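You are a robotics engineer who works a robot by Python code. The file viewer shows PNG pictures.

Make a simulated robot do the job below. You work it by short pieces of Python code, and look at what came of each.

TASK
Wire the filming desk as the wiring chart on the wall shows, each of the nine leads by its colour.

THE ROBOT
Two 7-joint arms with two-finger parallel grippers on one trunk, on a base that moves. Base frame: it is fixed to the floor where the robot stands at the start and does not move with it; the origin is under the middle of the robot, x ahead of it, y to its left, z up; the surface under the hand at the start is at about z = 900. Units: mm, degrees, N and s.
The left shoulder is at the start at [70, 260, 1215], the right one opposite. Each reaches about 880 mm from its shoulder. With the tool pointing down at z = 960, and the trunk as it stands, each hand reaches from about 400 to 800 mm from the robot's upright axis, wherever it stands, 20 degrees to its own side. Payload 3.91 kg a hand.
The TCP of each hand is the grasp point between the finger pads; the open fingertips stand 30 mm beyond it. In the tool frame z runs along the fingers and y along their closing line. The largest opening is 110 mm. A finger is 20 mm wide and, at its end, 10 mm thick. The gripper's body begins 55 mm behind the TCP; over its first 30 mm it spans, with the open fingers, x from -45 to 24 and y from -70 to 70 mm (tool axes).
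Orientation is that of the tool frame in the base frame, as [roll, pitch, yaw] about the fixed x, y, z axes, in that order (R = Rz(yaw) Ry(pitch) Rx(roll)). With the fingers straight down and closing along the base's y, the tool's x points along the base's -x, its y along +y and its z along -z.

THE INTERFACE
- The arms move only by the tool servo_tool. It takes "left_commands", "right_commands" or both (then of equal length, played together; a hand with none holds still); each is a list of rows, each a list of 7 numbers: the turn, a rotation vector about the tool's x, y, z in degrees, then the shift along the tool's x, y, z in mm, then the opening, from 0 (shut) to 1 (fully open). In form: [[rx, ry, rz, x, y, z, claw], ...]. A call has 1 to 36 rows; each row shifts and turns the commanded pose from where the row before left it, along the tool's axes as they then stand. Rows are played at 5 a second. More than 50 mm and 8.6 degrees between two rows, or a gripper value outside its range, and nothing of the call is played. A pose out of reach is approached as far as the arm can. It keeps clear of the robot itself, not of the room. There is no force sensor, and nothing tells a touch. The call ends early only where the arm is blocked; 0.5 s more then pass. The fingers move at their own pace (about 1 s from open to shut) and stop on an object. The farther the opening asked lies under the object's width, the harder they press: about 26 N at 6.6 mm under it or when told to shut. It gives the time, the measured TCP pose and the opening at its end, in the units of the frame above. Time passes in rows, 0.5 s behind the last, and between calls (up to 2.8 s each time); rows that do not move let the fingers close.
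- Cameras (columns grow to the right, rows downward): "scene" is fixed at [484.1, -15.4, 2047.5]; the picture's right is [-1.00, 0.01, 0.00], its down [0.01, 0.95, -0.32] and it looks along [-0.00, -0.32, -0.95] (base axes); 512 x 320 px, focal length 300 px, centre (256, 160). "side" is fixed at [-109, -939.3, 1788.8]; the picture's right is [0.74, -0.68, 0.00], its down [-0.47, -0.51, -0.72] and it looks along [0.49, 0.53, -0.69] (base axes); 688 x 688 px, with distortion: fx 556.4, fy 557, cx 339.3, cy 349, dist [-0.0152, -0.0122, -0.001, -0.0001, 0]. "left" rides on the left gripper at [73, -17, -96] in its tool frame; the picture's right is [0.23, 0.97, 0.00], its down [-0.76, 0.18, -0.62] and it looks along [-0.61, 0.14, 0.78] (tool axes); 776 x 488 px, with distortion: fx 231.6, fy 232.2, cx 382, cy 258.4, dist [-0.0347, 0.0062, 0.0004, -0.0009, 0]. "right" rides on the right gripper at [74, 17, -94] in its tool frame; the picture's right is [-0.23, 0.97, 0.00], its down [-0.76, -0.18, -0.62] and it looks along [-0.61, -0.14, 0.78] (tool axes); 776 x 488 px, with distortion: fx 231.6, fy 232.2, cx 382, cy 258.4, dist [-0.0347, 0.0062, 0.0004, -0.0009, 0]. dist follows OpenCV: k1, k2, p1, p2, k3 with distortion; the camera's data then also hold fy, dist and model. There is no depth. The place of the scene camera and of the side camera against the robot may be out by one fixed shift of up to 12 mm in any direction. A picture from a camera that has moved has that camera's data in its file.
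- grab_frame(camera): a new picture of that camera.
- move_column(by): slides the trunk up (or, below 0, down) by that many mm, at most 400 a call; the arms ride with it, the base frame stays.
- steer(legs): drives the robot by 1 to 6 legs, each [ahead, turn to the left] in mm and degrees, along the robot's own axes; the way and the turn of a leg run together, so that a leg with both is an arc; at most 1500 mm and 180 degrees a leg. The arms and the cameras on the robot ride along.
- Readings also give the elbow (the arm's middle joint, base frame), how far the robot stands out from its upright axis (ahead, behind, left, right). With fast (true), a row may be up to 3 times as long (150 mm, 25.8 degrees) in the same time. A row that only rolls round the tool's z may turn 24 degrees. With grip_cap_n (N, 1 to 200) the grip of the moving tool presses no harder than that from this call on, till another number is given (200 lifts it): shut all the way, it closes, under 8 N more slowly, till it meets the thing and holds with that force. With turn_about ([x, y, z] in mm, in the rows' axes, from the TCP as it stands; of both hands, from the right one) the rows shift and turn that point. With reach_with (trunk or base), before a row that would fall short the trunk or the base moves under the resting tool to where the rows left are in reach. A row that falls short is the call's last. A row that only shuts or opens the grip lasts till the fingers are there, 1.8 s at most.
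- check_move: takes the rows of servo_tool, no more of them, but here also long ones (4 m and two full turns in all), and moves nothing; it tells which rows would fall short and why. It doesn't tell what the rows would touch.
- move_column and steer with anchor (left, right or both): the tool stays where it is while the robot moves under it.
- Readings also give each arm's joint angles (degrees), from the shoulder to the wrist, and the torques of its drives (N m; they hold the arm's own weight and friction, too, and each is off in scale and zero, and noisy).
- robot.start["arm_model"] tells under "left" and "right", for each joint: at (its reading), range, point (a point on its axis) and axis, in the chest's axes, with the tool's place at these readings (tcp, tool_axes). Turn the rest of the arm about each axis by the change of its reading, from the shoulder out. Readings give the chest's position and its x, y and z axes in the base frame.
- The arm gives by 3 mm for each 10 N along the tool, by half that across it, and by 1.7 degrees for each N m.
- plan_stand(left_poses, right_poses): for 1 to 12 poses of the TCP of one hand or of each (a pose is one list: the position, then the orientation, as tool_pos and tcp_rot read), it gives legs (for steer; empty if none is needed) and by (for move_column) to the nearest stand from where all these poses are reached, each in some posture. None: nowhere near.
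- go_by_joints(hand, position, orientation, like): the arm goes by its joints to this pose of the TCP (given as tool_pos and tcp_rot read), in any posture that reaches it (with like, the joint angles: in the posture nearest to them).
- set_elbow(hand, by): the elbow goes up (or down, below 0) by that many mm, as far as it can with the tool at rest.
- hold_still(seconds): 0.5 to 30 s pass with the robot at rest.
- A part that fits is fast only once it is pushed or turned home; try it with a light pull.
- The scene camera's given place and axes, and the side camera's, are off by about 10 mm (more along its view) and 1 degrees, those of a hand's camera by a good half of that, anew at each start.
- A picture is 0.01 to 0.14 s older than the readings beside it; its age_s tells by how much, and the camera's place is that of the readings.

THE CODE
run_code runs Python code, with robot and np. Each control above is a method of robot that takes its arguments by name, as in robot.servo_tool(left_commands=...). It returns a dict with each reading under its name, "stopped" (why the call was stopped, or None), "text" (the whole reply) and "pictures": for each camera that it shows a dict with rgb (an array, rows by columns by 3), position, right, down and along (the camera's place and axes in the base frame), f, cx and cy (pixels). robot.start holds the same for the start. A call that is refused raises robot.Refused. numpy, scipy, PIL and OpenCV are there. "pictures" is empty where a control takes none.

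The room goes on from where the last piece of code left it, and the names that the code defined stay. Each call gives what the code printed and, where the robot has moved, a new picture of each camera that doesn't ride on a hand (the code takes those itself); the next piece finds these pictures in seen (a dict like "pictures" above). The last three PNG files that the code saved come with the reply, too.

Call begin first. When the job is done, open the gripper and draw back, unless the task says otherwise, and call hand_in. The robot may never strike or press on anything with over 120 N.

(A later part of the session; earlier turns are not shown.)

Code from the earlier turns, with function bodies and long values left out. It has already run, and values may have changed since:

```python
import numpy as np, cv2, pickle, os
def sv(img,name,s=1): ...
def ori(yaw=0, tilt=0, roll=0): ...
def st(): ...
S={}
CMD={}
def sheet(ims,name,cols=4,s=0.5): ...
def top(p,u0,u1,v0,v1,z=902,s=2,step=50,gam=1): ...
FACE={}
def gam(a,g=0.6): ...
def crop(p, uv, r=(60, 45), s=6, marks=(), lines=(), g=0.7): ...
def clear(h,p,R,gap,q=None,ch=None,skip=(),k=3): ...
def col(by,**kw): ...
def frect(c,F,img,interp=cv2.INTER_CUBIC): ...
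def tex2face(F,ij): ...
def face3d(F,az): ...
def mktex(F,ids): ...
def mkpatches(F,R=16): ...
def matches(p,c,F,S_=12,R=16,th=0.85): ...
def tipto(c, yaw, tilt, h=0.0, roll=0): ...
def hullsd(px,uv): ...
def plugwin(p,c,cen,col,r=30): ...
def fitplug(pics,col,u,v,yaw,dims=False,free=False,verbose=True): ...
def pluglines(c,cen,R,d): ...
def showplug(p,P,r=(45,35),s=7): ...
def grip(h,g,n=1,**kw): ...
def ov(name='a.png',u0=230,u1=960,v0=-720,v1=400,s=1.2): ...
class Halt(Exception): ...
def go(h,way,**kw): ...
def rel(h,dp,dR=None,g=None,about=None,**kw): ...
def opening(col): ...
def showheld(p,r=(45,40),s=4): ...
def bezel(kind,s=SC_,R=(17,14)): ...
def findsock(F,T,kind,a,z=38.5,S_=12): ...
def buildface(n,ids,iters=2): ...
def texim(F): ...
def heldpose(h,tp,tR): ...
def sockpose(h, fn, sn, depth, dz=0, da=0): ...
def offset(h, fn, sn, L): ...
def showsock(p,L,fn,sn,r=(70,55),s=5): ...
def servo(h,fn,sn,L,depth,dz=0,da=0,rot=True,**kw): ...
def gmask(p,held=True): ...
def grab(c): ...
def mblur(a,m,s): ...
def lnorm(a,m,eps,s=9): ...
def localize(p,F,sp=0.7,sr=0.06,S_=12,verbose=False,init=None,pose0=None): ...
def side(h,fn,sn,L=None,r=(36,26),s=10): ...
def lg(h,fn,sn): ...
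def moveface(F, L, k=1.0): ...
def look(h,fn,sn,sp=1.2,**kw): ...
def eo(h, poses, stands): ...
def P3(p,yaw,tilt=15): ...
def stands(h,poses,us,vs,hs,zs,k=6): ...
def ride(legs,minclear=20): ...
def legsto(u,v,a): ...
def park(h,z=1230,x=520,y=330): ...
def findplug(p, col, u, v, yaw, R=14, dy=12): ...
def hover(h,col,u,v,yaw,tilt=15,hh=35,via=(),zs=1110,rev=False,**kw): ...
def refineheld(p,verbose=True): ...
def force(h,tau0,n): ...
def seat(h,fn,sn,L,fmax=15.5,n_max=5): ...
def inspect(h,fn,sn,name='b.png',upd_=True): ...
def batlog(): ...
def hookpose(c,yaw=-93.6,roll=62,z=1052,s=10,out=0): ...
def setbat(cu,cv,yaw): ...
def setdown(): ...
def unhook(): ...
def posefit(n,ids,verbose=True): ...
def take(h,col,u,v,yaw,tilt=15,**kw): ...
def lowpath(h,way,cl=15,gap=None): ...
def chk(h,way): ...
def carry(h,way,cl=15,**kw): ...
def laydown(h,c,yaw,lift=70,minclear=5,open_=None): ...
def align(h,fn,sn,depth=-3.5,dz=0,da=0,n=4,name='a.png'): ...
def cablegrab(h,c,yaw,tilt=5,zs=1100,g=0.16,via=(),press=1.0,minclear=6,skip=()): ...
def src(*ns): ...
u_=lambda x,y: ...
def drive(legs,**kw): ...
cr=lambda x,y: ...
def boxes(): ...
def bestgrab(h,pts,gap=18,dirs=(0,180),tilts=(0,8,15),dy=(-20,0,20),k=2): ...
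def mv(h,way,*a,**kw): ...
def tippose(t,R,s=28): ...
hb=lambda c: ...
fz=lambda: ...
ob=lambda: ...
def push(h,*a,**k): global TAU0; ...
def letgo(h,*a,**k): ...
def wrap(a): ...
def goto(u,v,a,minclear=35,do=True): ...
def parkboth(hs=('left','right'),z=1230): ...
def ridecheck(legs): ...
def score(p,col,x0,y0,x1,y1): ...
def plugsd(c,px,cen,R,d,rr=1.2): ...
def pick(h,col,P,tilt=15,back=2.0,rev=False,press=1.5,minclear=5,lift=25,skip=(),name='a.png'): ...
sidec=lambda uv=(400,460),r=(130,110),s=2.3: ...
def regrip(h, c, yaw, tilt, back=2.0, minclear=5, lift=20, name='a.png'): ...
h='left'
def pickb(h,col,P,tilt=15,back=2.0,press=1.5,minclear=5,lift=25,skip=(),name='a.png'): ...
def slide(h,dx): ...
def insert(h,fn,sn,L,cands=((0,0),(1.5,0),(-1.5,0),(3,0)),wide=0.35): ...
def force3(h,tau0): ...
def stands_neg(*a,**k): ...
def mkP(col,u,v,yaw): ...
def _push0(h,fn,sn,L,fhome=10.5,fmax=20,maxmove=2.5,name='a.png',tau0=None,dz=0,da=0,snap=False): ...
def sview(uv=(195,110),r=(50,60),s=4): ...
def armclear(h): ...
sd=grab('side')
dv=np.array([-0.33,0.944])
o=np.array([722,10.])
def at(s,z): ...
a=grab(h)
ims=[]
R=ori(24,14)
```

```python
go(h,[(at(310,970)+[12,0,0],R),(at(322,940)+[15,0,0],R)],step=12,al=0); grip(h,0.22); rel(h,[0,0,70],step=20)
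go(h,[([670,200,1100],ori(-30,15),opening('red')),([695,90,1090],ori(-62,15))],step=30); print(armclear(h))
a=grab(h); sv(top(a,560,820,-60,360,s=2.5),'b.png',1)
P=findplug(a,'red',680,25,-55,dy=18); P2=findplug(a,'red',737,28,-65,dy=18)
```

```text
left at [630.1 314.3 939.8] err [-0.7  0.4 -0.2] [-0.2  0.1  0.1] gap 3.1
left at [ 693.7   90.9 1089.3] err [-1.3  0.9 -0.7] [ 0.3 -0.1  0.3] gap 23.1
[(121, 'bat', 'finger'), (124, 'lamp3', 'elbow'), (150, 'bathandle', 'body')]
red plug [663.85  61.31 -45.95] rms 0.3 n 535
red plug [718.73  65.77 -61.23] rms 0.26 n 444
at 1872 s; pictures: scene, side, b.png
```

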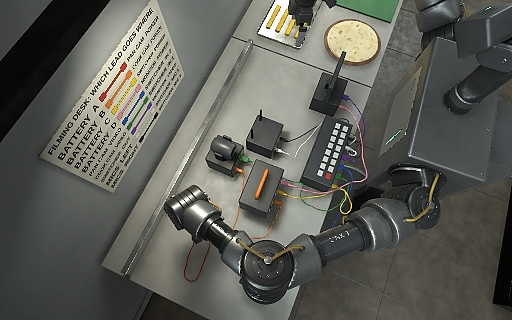

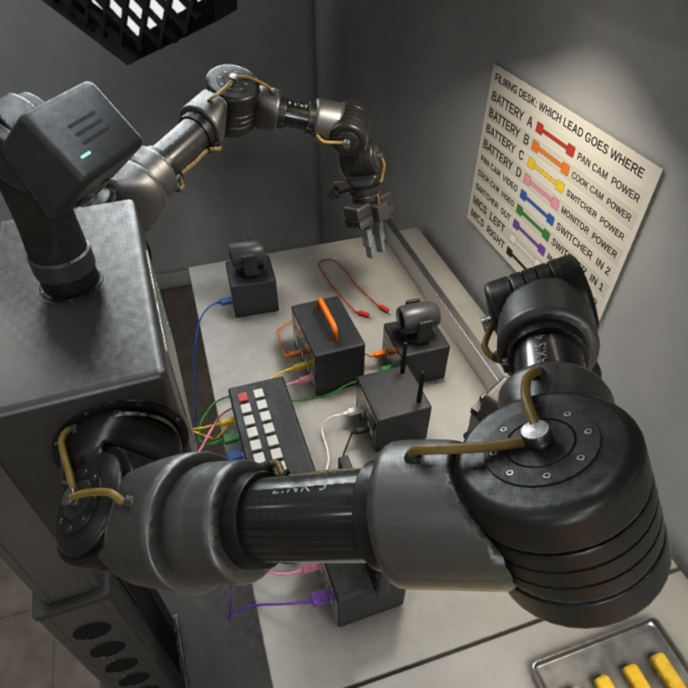

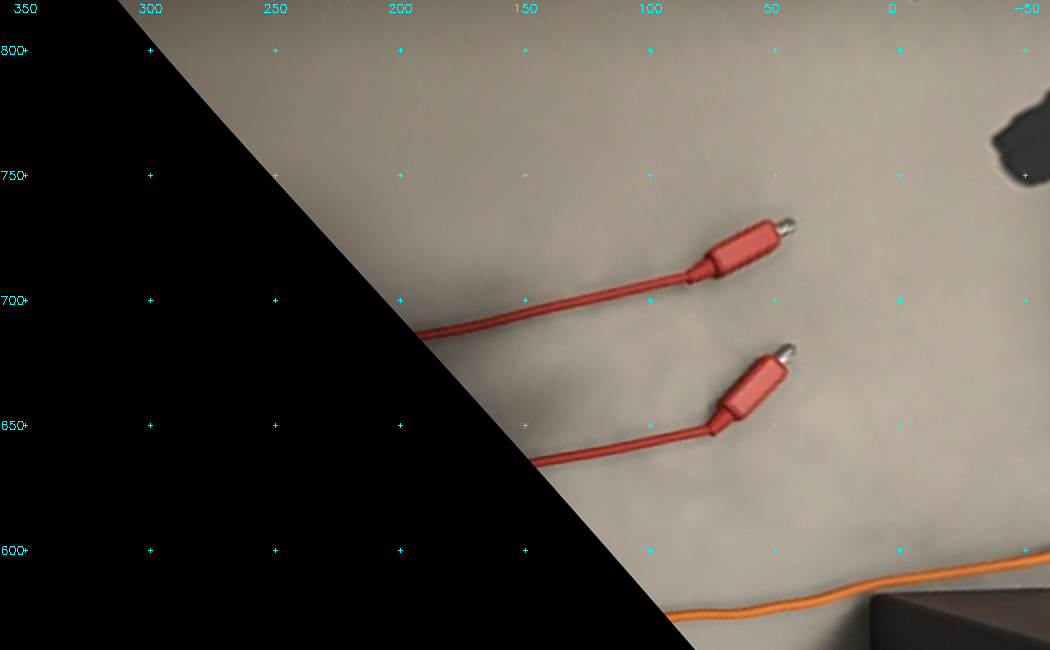

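```python
b,c=take(h,'red',*P['c'][:2],P['yaw'],tilt=15,zs=1030,minclear=8)
R0=CMD[h][1]
go(h,[([640,75,1020],R0),([590,85,1090],ori(-35,15))],step=25)
drive([[-150,0]],anchor='left'); go(h,[([490,70,1110],ori(-15,15))],step=25); drive([[-130,0]],anchor='left')
p,R=sockpose(h,'bat','A',-10); print(p,clear(h,p,R,11),clear(h,*sockpose(h,'bat','A',9),11))
go(h,[([435,20,1090],R),(p+[0,0,70],R)],step=20); print(armclear(h))
a=grab(h); L=localize(a,FACE['bat'],2.5,sy=2,verbose=True); sv(gam(a['rgb'][::-1,::-1].copy(),0.6),'b.png',1.3)
```

```text
left at [658.8  64.6 969.4] err [-0.4 -1.5  2.8] [ 0.1  0.1 -0. ] gap 23.1
red plug [664.85  59.22 -43.23] rms 0.3 n 644
red plug [664.82  59.24 -43.28] rms 0.3 n 643
red plug [664.55  60.13 -42.66] rms 0.35 n 661
gap 11.1 TCP z 931.6 expected 931.6 pitch 14.96
in grip: along,left [-0.81  0.59] rms 0.35 227
left at [ 588.8   83.7 1090.3] err [-1.2 -1.3  0.3] [-0.3 -0.1 -0.1] gap 11.0
base [ -42. -355.] 2.6 None
left at [ 490.4   69.8 1112.4] err [ 0.4 -0.2  2.4] [ 0.  -0.  -0.2] gap 11.0
base [-170. -358.] 2.2 None
[434.13622463 -14.74109659 963.3208938 ] [(14, 'bat', 'bump'), (57, 'bathandle', 'bump'), (84, 'sw', 'body')] [(4, 'bat', 'finger'), (38, 'bathandle', 'bump'), (85, 'sw', 'body')]
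left at [ 434.5  -15.1 1032.3] err [ 0.4 -0.4 -1. ] [ 0.1  0.1 -0.1] gap 11.0
[(23, 'bat', 'finger'), (69, 'bathandle', 'bump'), (97, 'panhead', 'body')]
loc n 244 med 0.61 d [ 1.    1.12 -0.34] [0.01 0.03 0.   0.11] sd [0.14 0.07 0.09 0.07]
at 1892 s; pictures: scene, side, a.png, b.png
```

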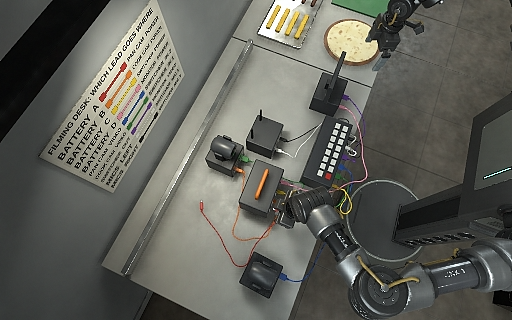

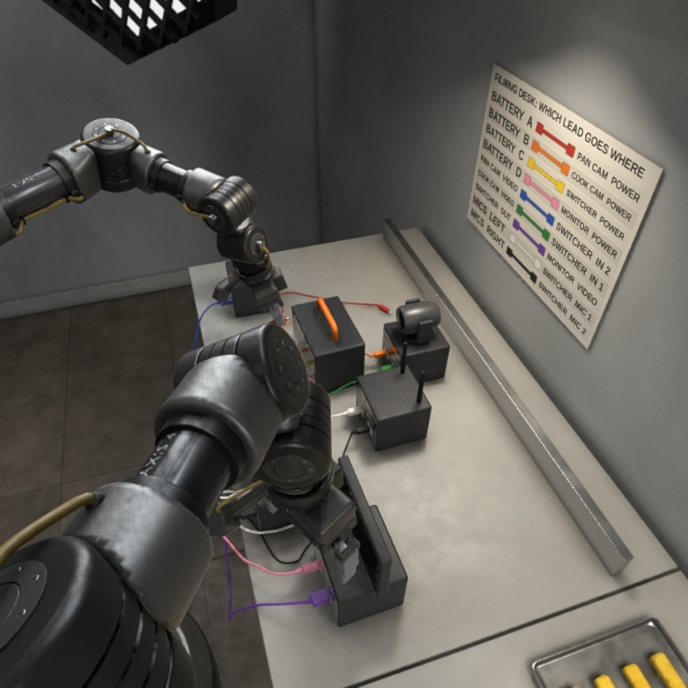

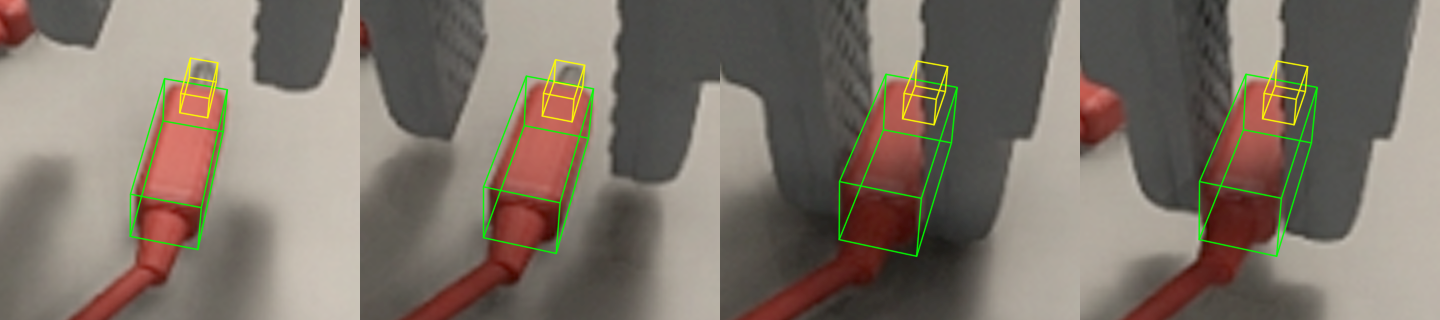

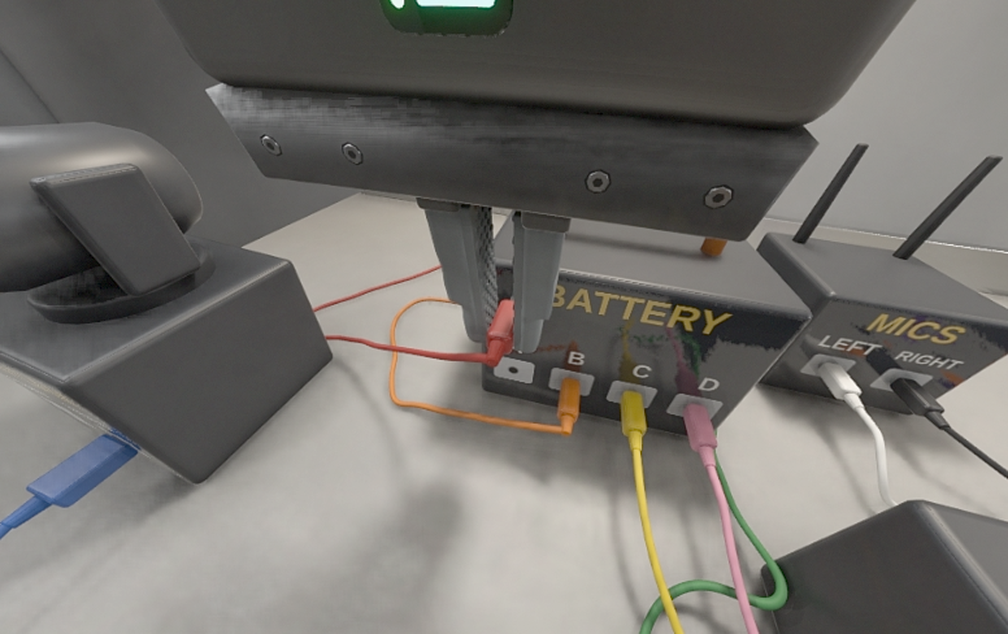

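```python
slide(h,1.0); moveface(FACE['bat'],L,0.7); p,R=sockpose(h,'bat','A',-9)
go(h,(p+[0,0,20],R),step=15,minclear=5); go(h,(p+[0,0,0.5],R),step=7,minclear=5,al=0)
L=align(h,'bat','A'); sv(gam(L['pic']['rgb'][::-1,::-1].copy(),0.6),'b.png',1.3)
```

```text
face [476.2 -76.2 900. ] 1.87
left at [435.  -14.7 985. ] err [1.5 0.9 1.7] [ 0.1  0.1 -0.1] gap 11.0
left at [432.1 -16.  964.6] err [-1.4 -0.4  0.8] [ 0.1  0.1 -0.2] gap 11.0
depth,right,up [-9.82  1.58  2.05] ypr [-0.2  0.1  0.1] n 122 med 0.55 d [ 0.5 -0.8 -0.3 -0. ] sd [0.23 0.07 0.13 0.11]
face [475.9 -75.6 900. ] 1.86
depth,right,up [-3.59  0.44 -0.84] ypr [ 0.3 -0.1 -0.4] n 114 med 0.52 d [-0.5 -0.5 -0.5 -0. ] sd [0.22 0.06 0.12 0.11]
depth,right,up [-3.74 -0.27 -0.36] ypr [ 0.3 -0.1 -0.4] n 114 med 0.57 d [ 0.2  0.5 -0.7 -0.1] sd [0.22 0.06 0.12 0.11]
at 1896 s; pictures: scene, side, a.png, b.png
```

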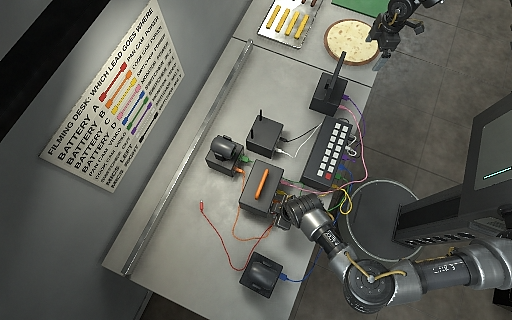

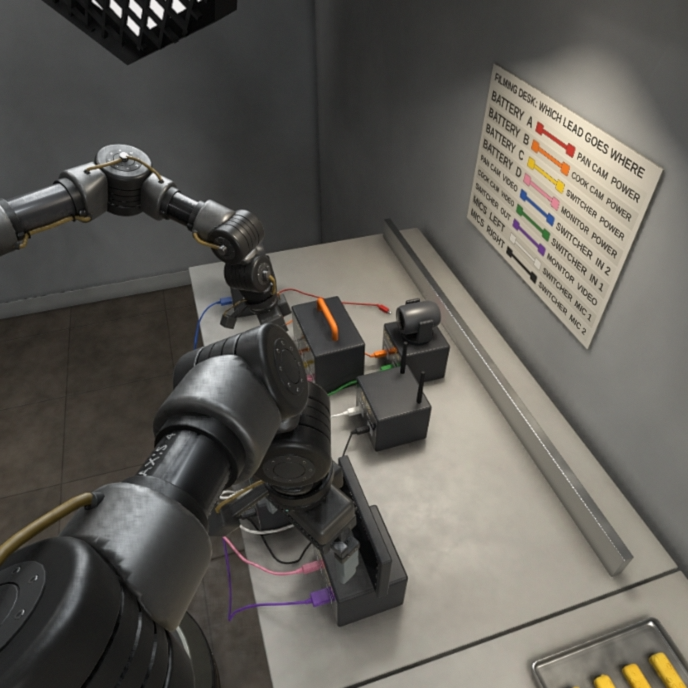

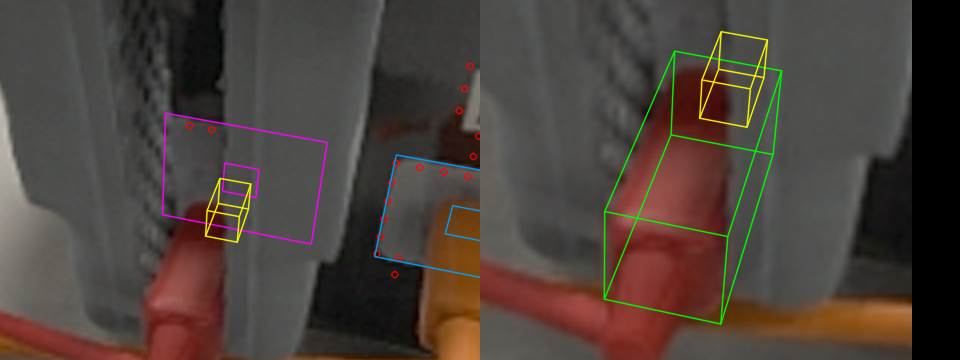

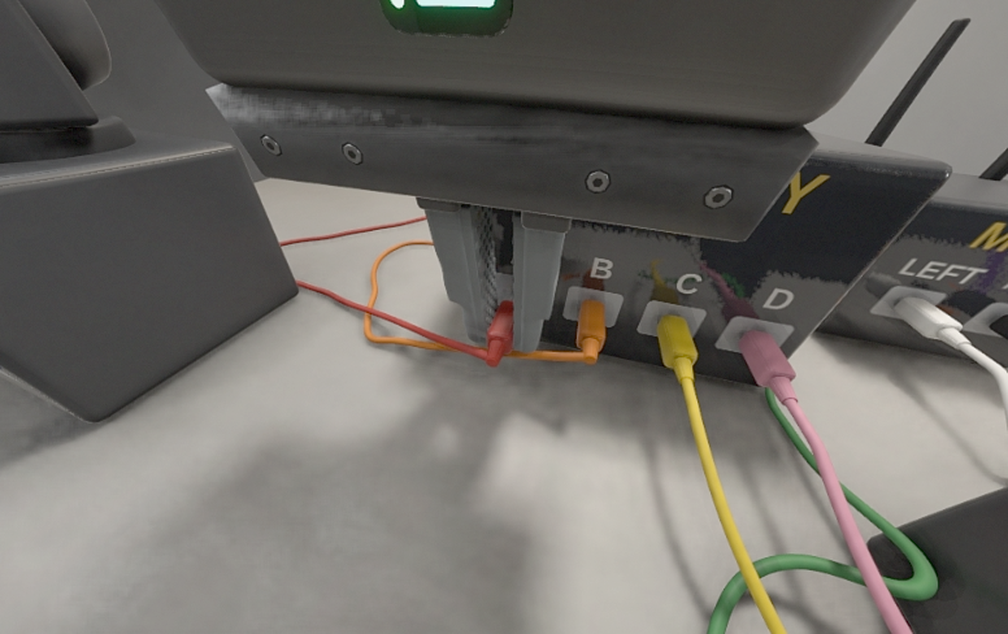

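```python
L=insert(h,'bat','A',L,cands=((0,0),(1.5,0),(-1.5,0)),wide=0.3)
```

```text
1N(z-2) -2.7(-0.9,-0.1) | 0N(z-0) -2.1(-0.1,0.2) | 1N(z-2) -1.2(-0.2,0.1) | 2N(z-1) 0.7(-0.0,-0.1) | 3N(z1) 1.7(-0.1,-0.0) | 4N(z-0) 3.4(-0.0,0.1) | 7N(z-1) 4.1(0.0,-0.1) | 10N(z-2) 4.9(0.1,-0.2) | 8N(z-1) 7.1(-0.0,-0.0) s2.1 | 9N(z-1) 8.7(-0.1,0.0) | 11N(z-2) 9.4(-0.0,-0.1) | 13N(z-2) 9.5(-0.0,-0.1)
END home snap False ypr [ 0.1  0.6 -0.1] n 122
face [476.4 -75.7 900. ] 1.82
pull F -4.7 depth,right,up [ 9.41 -0.04  0.03] ypr [ 0.3 -0.5 -0.1] n 117 med 0.58 d [-0.3 -0.4 -0.3 -0. ] sd [0.19 0.05 0.11 0.1 ]
loc n 191 med 0.66 d [-0.36  0.05 -0.28] [-0.14  0.08  0.   -0.02] sd [0.13 0.06 0.08 0.08]
face [476.8 -75.8 900. ] 1.8
at 1907 s; pictures: scene, side, a.png, b.png
```

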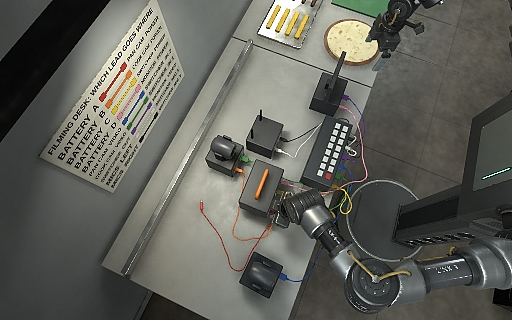

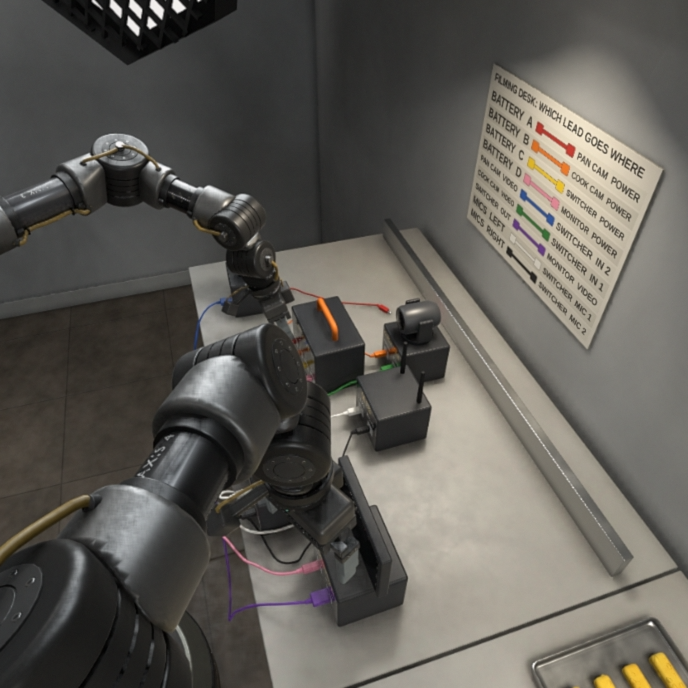

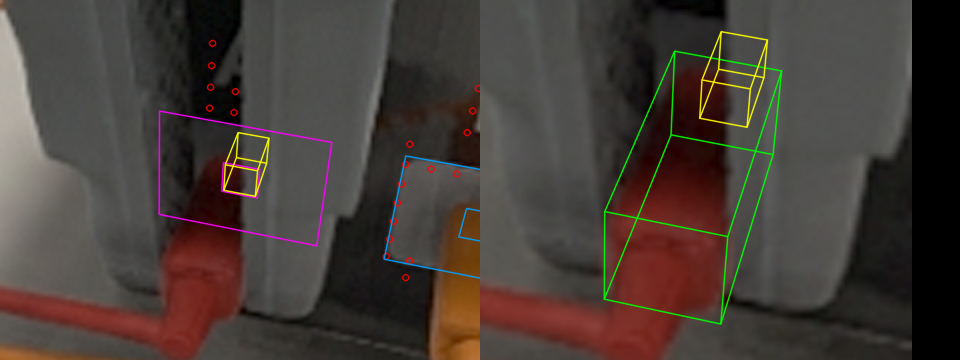

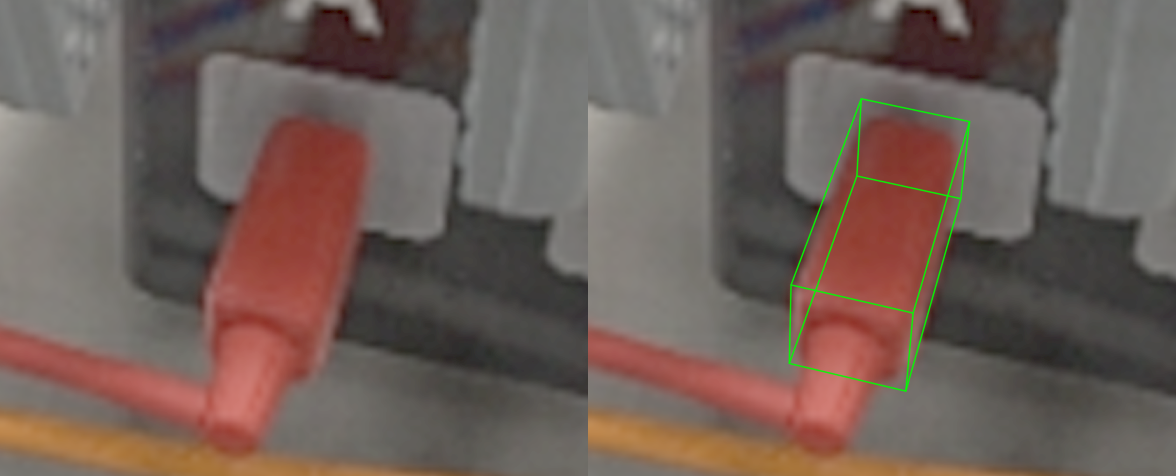

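```python
go(h,[(CMD[h][0]+[-8,0,130],CMD[h][1]),([480,60,1170],ori(-40,15),opening('red'))],step=30,minclear=3)
print(ridecheck([[220,0]])); drive([[220,0]])
go(h,[([695,95,1090],ori(-62,18))],step=30); a=grab(h); P=findplug(a,'red',719,64,-61,dy=18); sv(top(a,560,820,-60,260,s=2.5),'b.png',1)
b,c=take(h,'red',*P['c'][:2],P['yaw'],tilt=20,zs=1030,minclear=8)
print(clear(h,*sockpose(h,'pan','POWER',-12),11),clear(h,*sockpose(h,'pan','POWER',9),11))
```

```text
left at [ 478.2   60.1 1171. ] err [-1.8  0.1  1. ] [-0.2 -0.1 -0.2] gap 22.8
((41, 'screen', 'finger', 'right'), array([  50., -350.,    2.]))
base [  47. -349.] 2.7 None
left at [ 695.4   95.4 1091.2] err [0.4 0.4 1.2] [0.1 0.  0. ] gap 22.8
red plug [718.74  64.79 -60.7 ] rms 0.26 n 450
left at [714.4  72.7 968.5] err [-0.   0.2  1.9] [ 0.  -0.   0.1] gap 22.8
red plug [718.96  64.23 -60.45] rms 0.32 n 646
red plug [718.96  64.23 -60.46] rms 0.32 n 647
red plug [720.53  63.6  -60.25] rms 0.33 n 642
gap 10.7 TCP z 931.6 expected 931.6 pitch 20.04
in grip: along,left [-0.75 -0.02] rms 0.36 206
[(26, 'pan', 'finger'), (30, 'panhead', 'bump'), (212, 'bat', 'body')] [(5, 'pan', 'finger'), (9, 'panhead', 'bump'), (197, 'bat', 'body')]
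at 1921 s; pictures: scene, side, b.png, a.png
```

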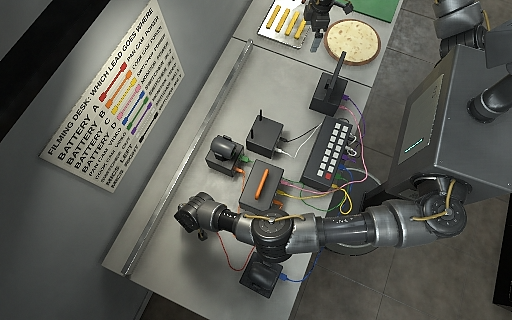

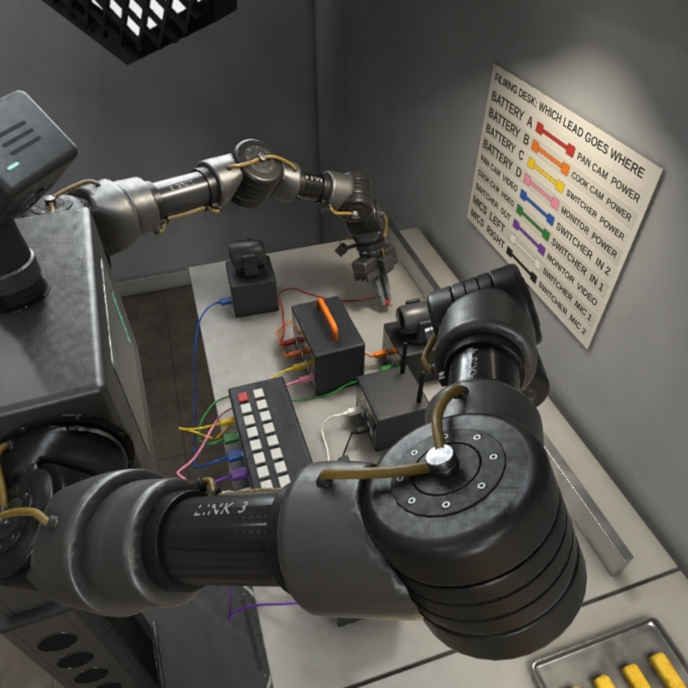

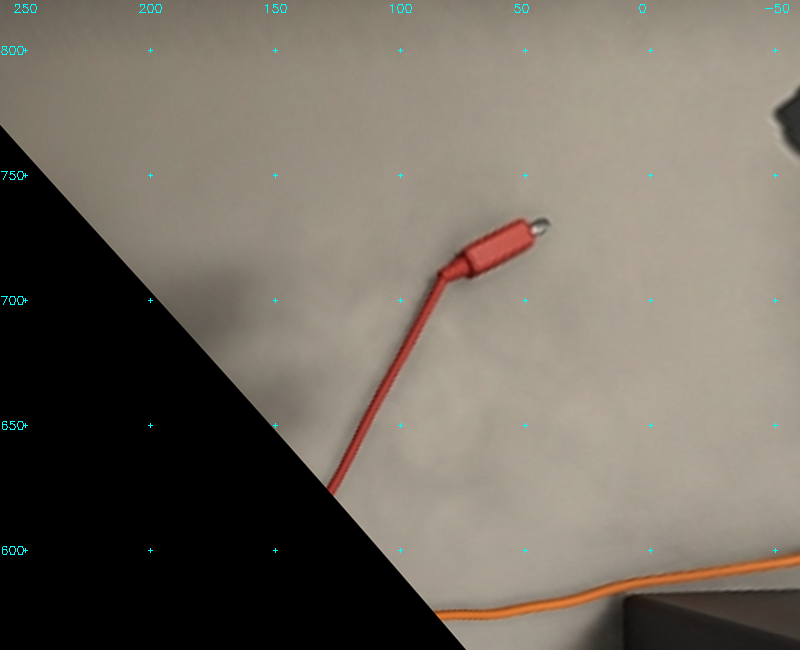

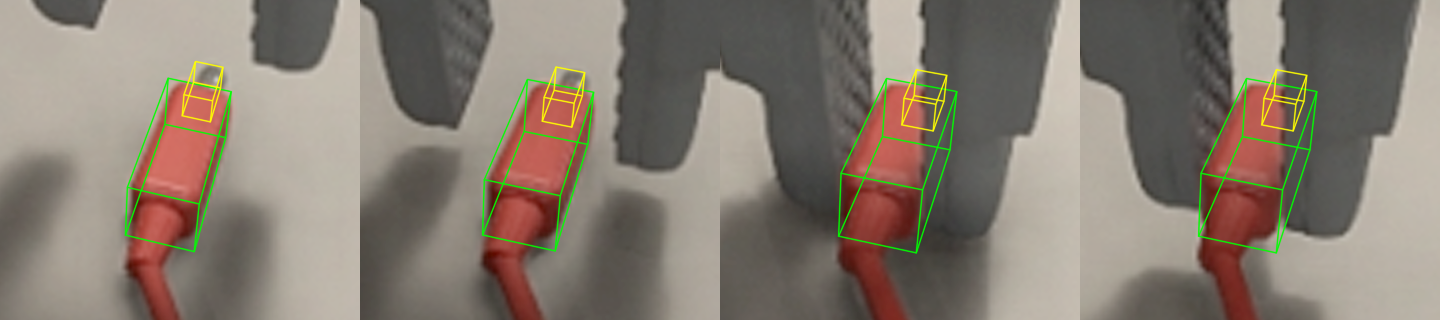

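```python
slide(h,0.8); R0=CMD[h][1]; ims=[]
go(h,[([700,60,1040],R0),([620,55,1160],ori(-45,15))],step=22); ims.append(sidec((290,300),(90,80),2.6))
print(ridecheck([[-120,0]])); drive([[-120,0]]); ims.append(sidec((290,300),(90,80),2.6))
print(ridecheck([[-130,0]])); drive([[-130,0]]); ims.append(sidec((290,300),(90,80),2.6)); st(); print(armclear(h))
sheet(ims,'a.png',3,1); sv(gam(grab(h)['rgb'][::-1,::-1].copy(),0.6),'b.png',1.3)
```

```text
left at [ 622.2   54.4 1157.9] err [ 2.2 -0.6 -2.1] [-0.1 -0.2 -0.3] gap 10.6
((42, 'screen', 'finger', 'right'), array([ -73., -354.,    3.]))
base [ -70. -356.] 2.5 None
((41, 'screen', 'finger', 'right'), array([-200., -362.,    2.]))
base [-201. -366.] 2.8 None
left [ 372.9   43.4 1158.2] ytr [-45.3  15.1   0.1] gap 10.6 q [114.3, 48.1, -114.5, 88.1, -69.0, 18.2, 84.0] elb [  98.  174. 1426.]
right [ 317.5 -607.5 1212.1] ytr [27.4  3.7  0.9] gap 110.0 q [127.2, 36.0, -118.2, 109.4, -72.1, 24.1, 136.1] elb [ 156. -805. 1509.]
base [-201. -366.] 2.8 chest z 1324.4 t 1930.6 None
[(105, 'panhead', 'finger'), (139, 'bat', 'finger'), (155, 'pan', 'finger')]
at 1931 s; pictures: scene, side, a.png, b.png
```

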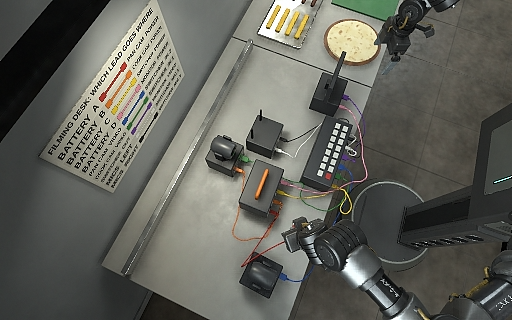

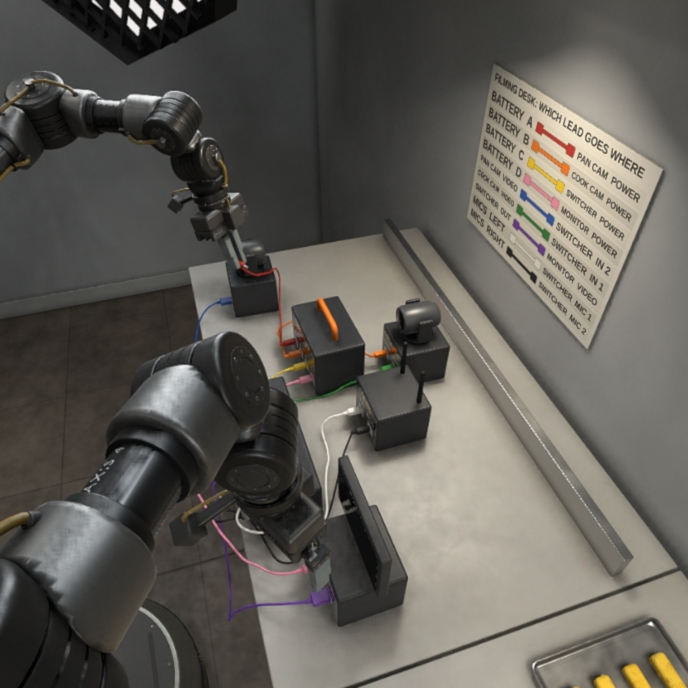

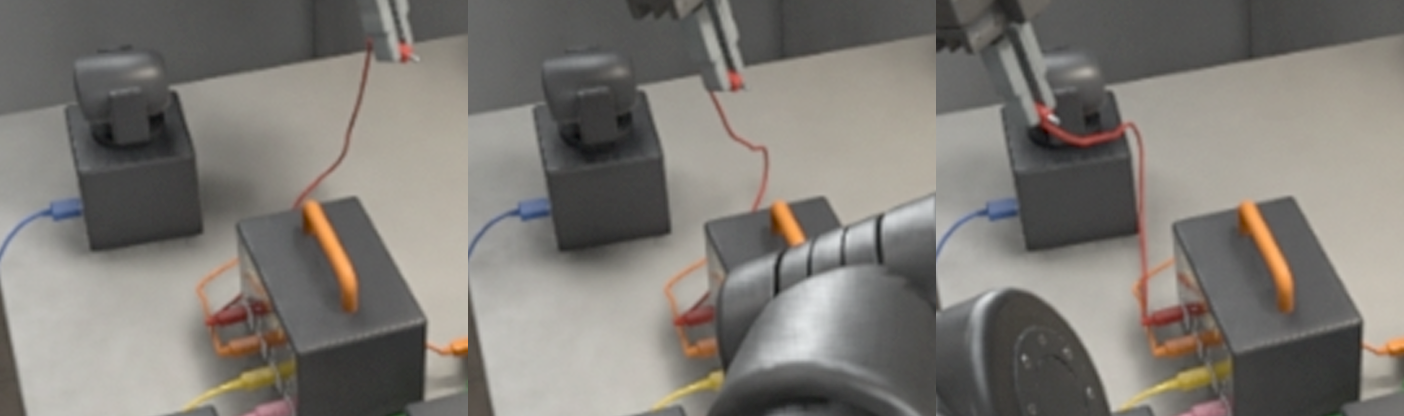

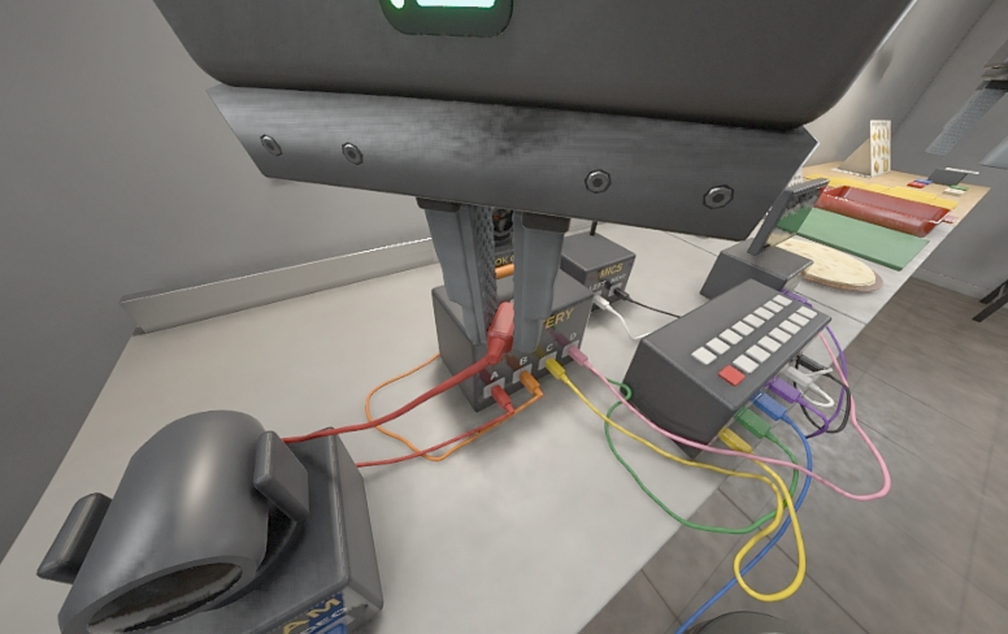

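```python
ims=[]; scs=[]
go(h,[([340,-30,1160],ori(-60,12))],step=15); ims.append(sidec((260,300),(90,80),2.6)); scs.append(sview((280,245),(55,50),4.2))
go(h,[([270,-50,1130],ori(-60,12))],step=15); ims.append(sidec((260,300),(90,80),2.6)); scs.append(sview((280,245),(55,50),4.2)); print(armclear(h))
sheet(ims+scs,'a.png',2,1); sv(gam(grab(h)['rgb'][::-1,::-1].copy(),0.6),'b.png',1.3)
```

```text
left at [ 339.5  -28.9 1158.7] err [-0.5  1.1 -1.3] [-0.2 -0.1 -0. ] gap 10.6
left at [ 270.4  -49.7 1131. ] err [0.4 0.3 1. ] [-0.1 -0.2  0.1] gap 10.6
[(148, 'sw', 'finger'), (156, 'keys', 'finger'), (173, 'panhead', 'body')]
at 1934 s; pictures: scene, side, a.png, b.png
```

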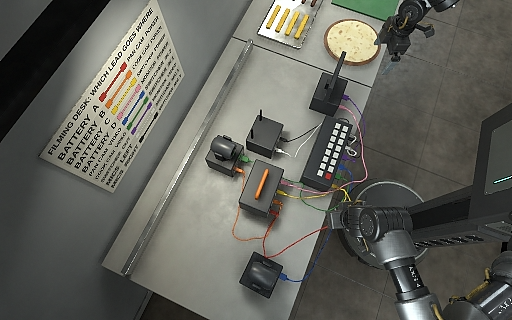

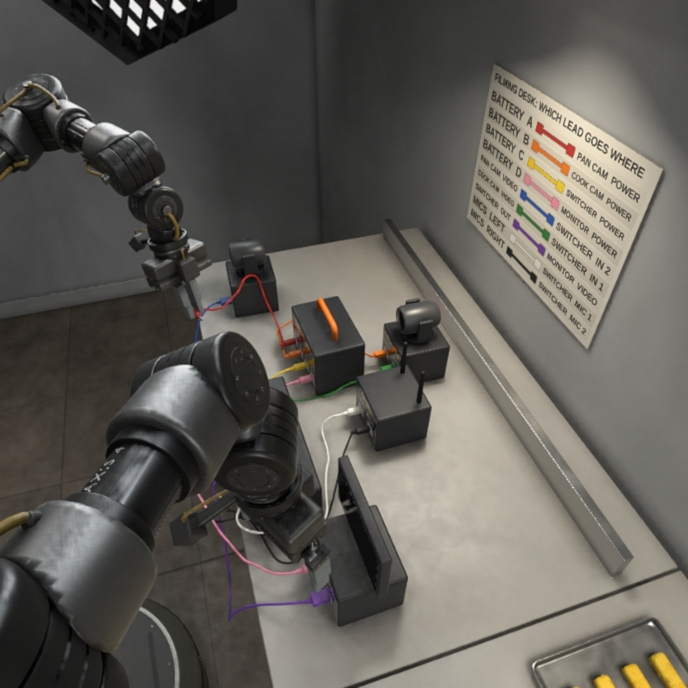

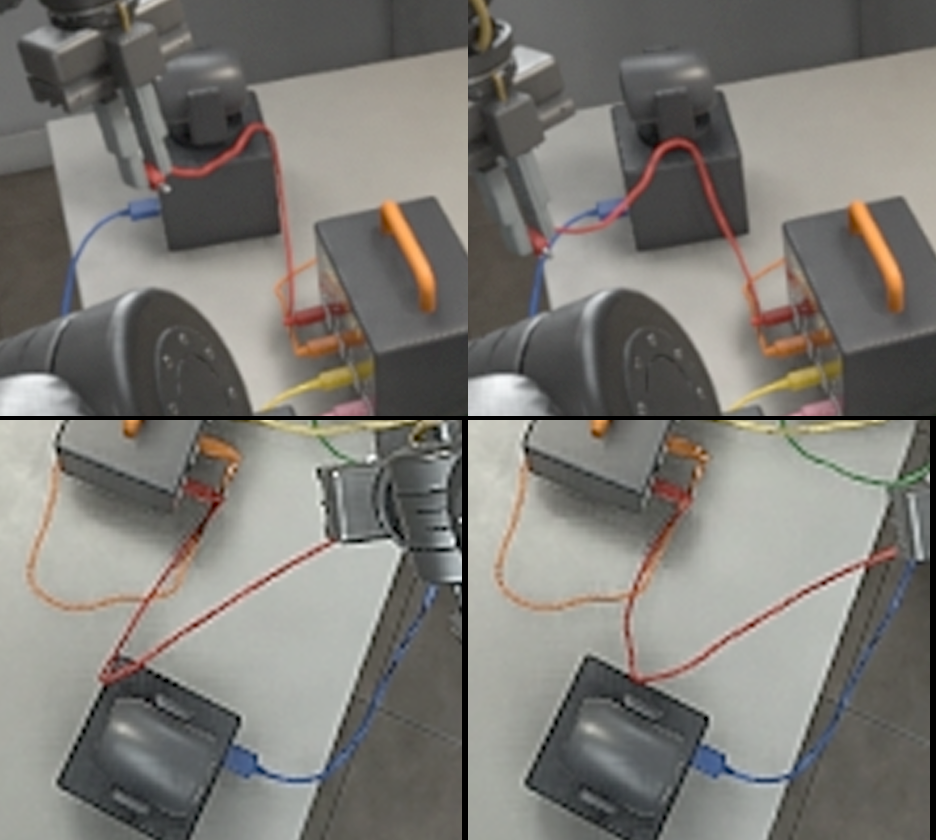

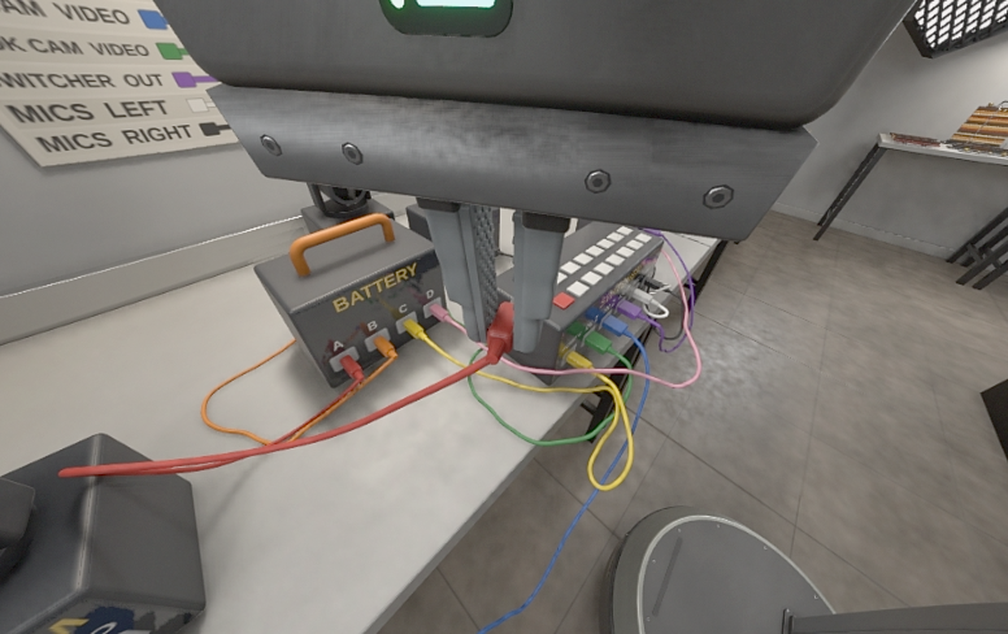

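```python
ims=[]; scs=[]
go(h,[([260,-20,1060],ori(-50,12))],step=15); drive([[-110,0]]); ims.append(sidec((220,320),(100,80),2.4)); scs.append(sview((295,250),(60,50),4))
go(h,[([130,70,1020],ori(-30,15)),([150,170,1010],ori(-15,18))],step=15); ims.append(sidec((220,320),(100,80),2.4)); scs.append(sview((295,250),(60,50),4)); print(armclear(h))
sheet(ims+scs,'a.png',2,1); sv(gam(grab(h)['rgb'][::-1,::-1].copy(),0.6),'b.png',1.3)
```

```text
left at [ 260.   -21.6 1060.9] err [ 0.  -1.6  0.9] [-0.   0.2 -0.3] gap 10.6
base [-309. -366.] 2.5 None
left at [ 149.4  172.1 1010.7] err [-0.6  2.1  0.7] [-0.2  0.   0.3] gap 10.6
[(187, 'panhead', 'bump'), (191, 'pan', 'finger'), (326, 'sw', 'body')]
at 1943 s; pictures: scene, side, a.png, b.png
```

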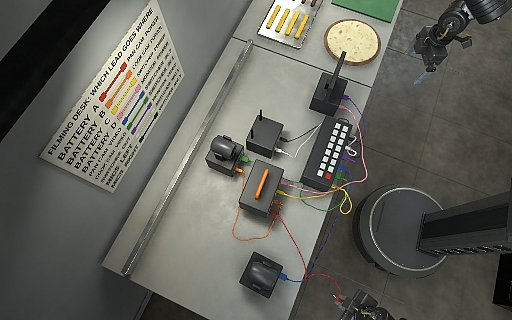

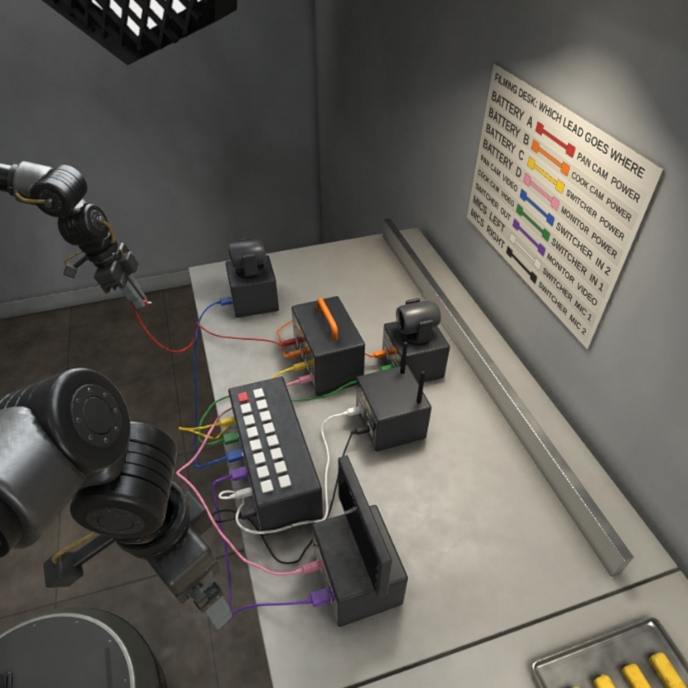

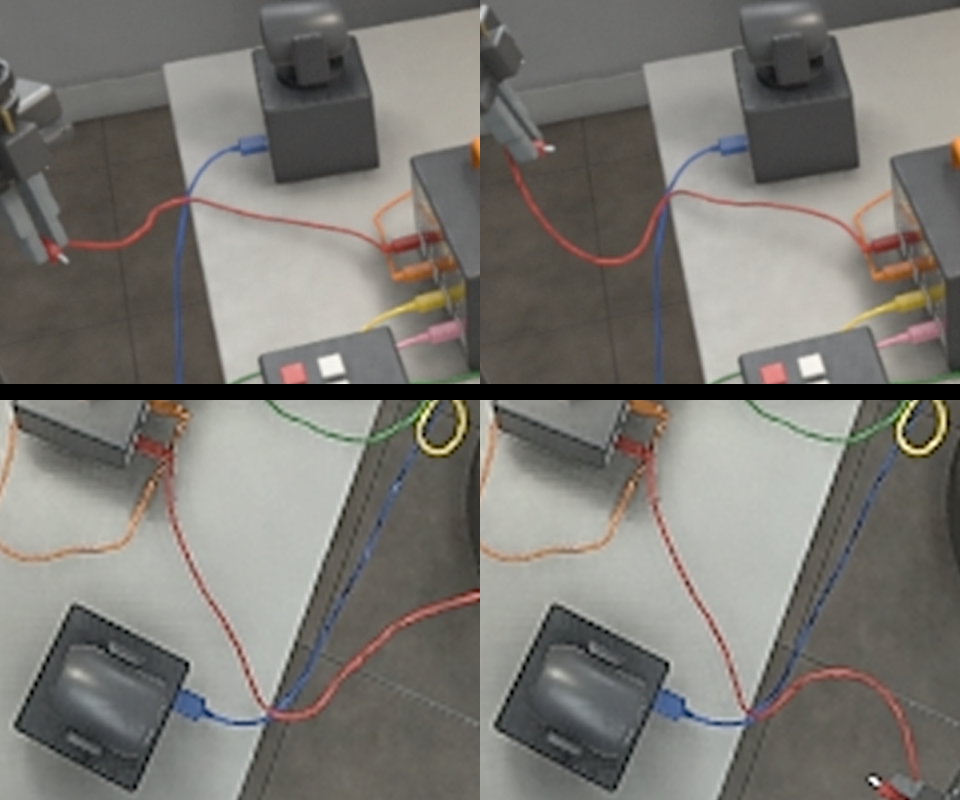

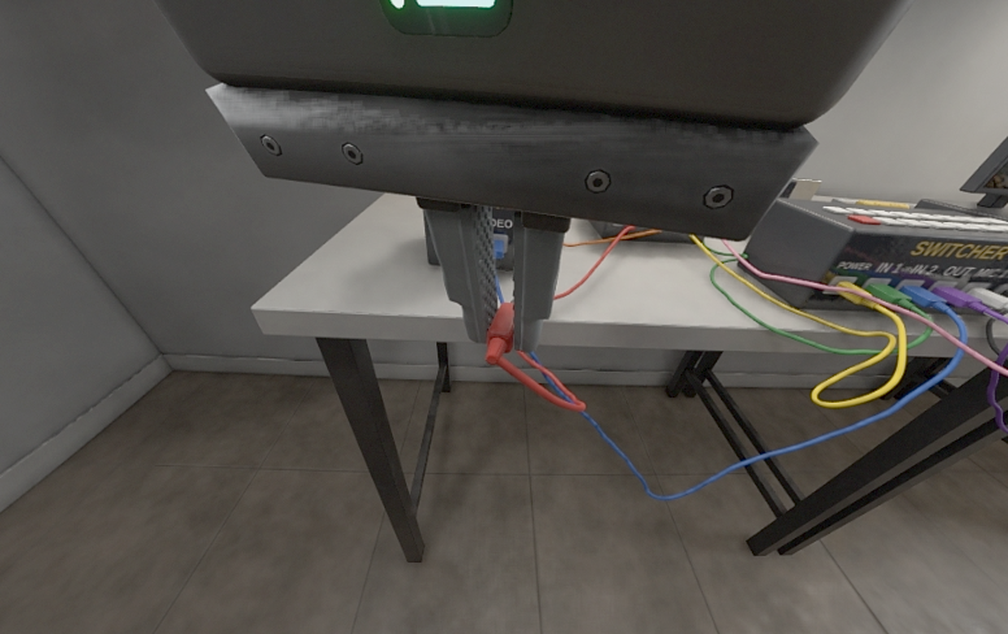

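```python
go(h,[([150,220,1000],ori(-3,20))],step=15); print(ridecheck([[125,0]])); drive([[125,0]])
p,R=sockpose(h,'pan','POWER',-16); print(p)
go(h,[(p+[-15,0,12],R),(p,R)],step=10,minclear=8); print(armclear(h),S['left_joint angles'])
L=align(h,'pan','POWER'); sv(gam(L['pic']['rgb'][::-1,::-1].copy(),0.6),'b.png',1.3)
```

```text
left at [151.3 219.9 999.9] err [ 1.3 -0.1 -0.1] [ 0.3 -0.1 -0.2] gap 10.6
((56, 'screen', 'finger', 'right'), array([-184., -361.,    2.]))
base [-185. -363.] 2.4 None
[314.88656021 227.27406574 963.58142011]
left at [314.9 224.7 963.6] err [ 0.  -2.6  0. ] [0.1 0.  0.3] gap 10.6
[(30, 'pan', 'finger'), (34, 'panhead', 'bump'), (214, 'bat', 'body')] [89.4, 70.1, -114.3, 86.8, -45.6, -3.0, 101.3]
depth,right,up [-15.48   1.81  -0.69] ypr [0.  0.  0.1] n 78 med 0.7 d [ 0.6 -0.4 -1.   0.3] sd [0.23 0.07 0.1  0.22]
face [363.7 206.6 900. ] -2.76
depth,right,up [-4.88 -0.88  1.36] ypr [0. 0. 0.] n 86 med 0.74 d [0.9 0.3 0.4 0. ] sd [0.29 0.07 0.1  0.21]
depth,right,up [-3.71  0.01 -0.08] ypr [ 0.1 -0.   0.1] n 86 med 0.69 d [ 0.4  0.4 -0.3 -0. ] sd [0.25 0.07 0.1  0.19]
at 1951 s; pictures: scene, side, a.png, b.png
```

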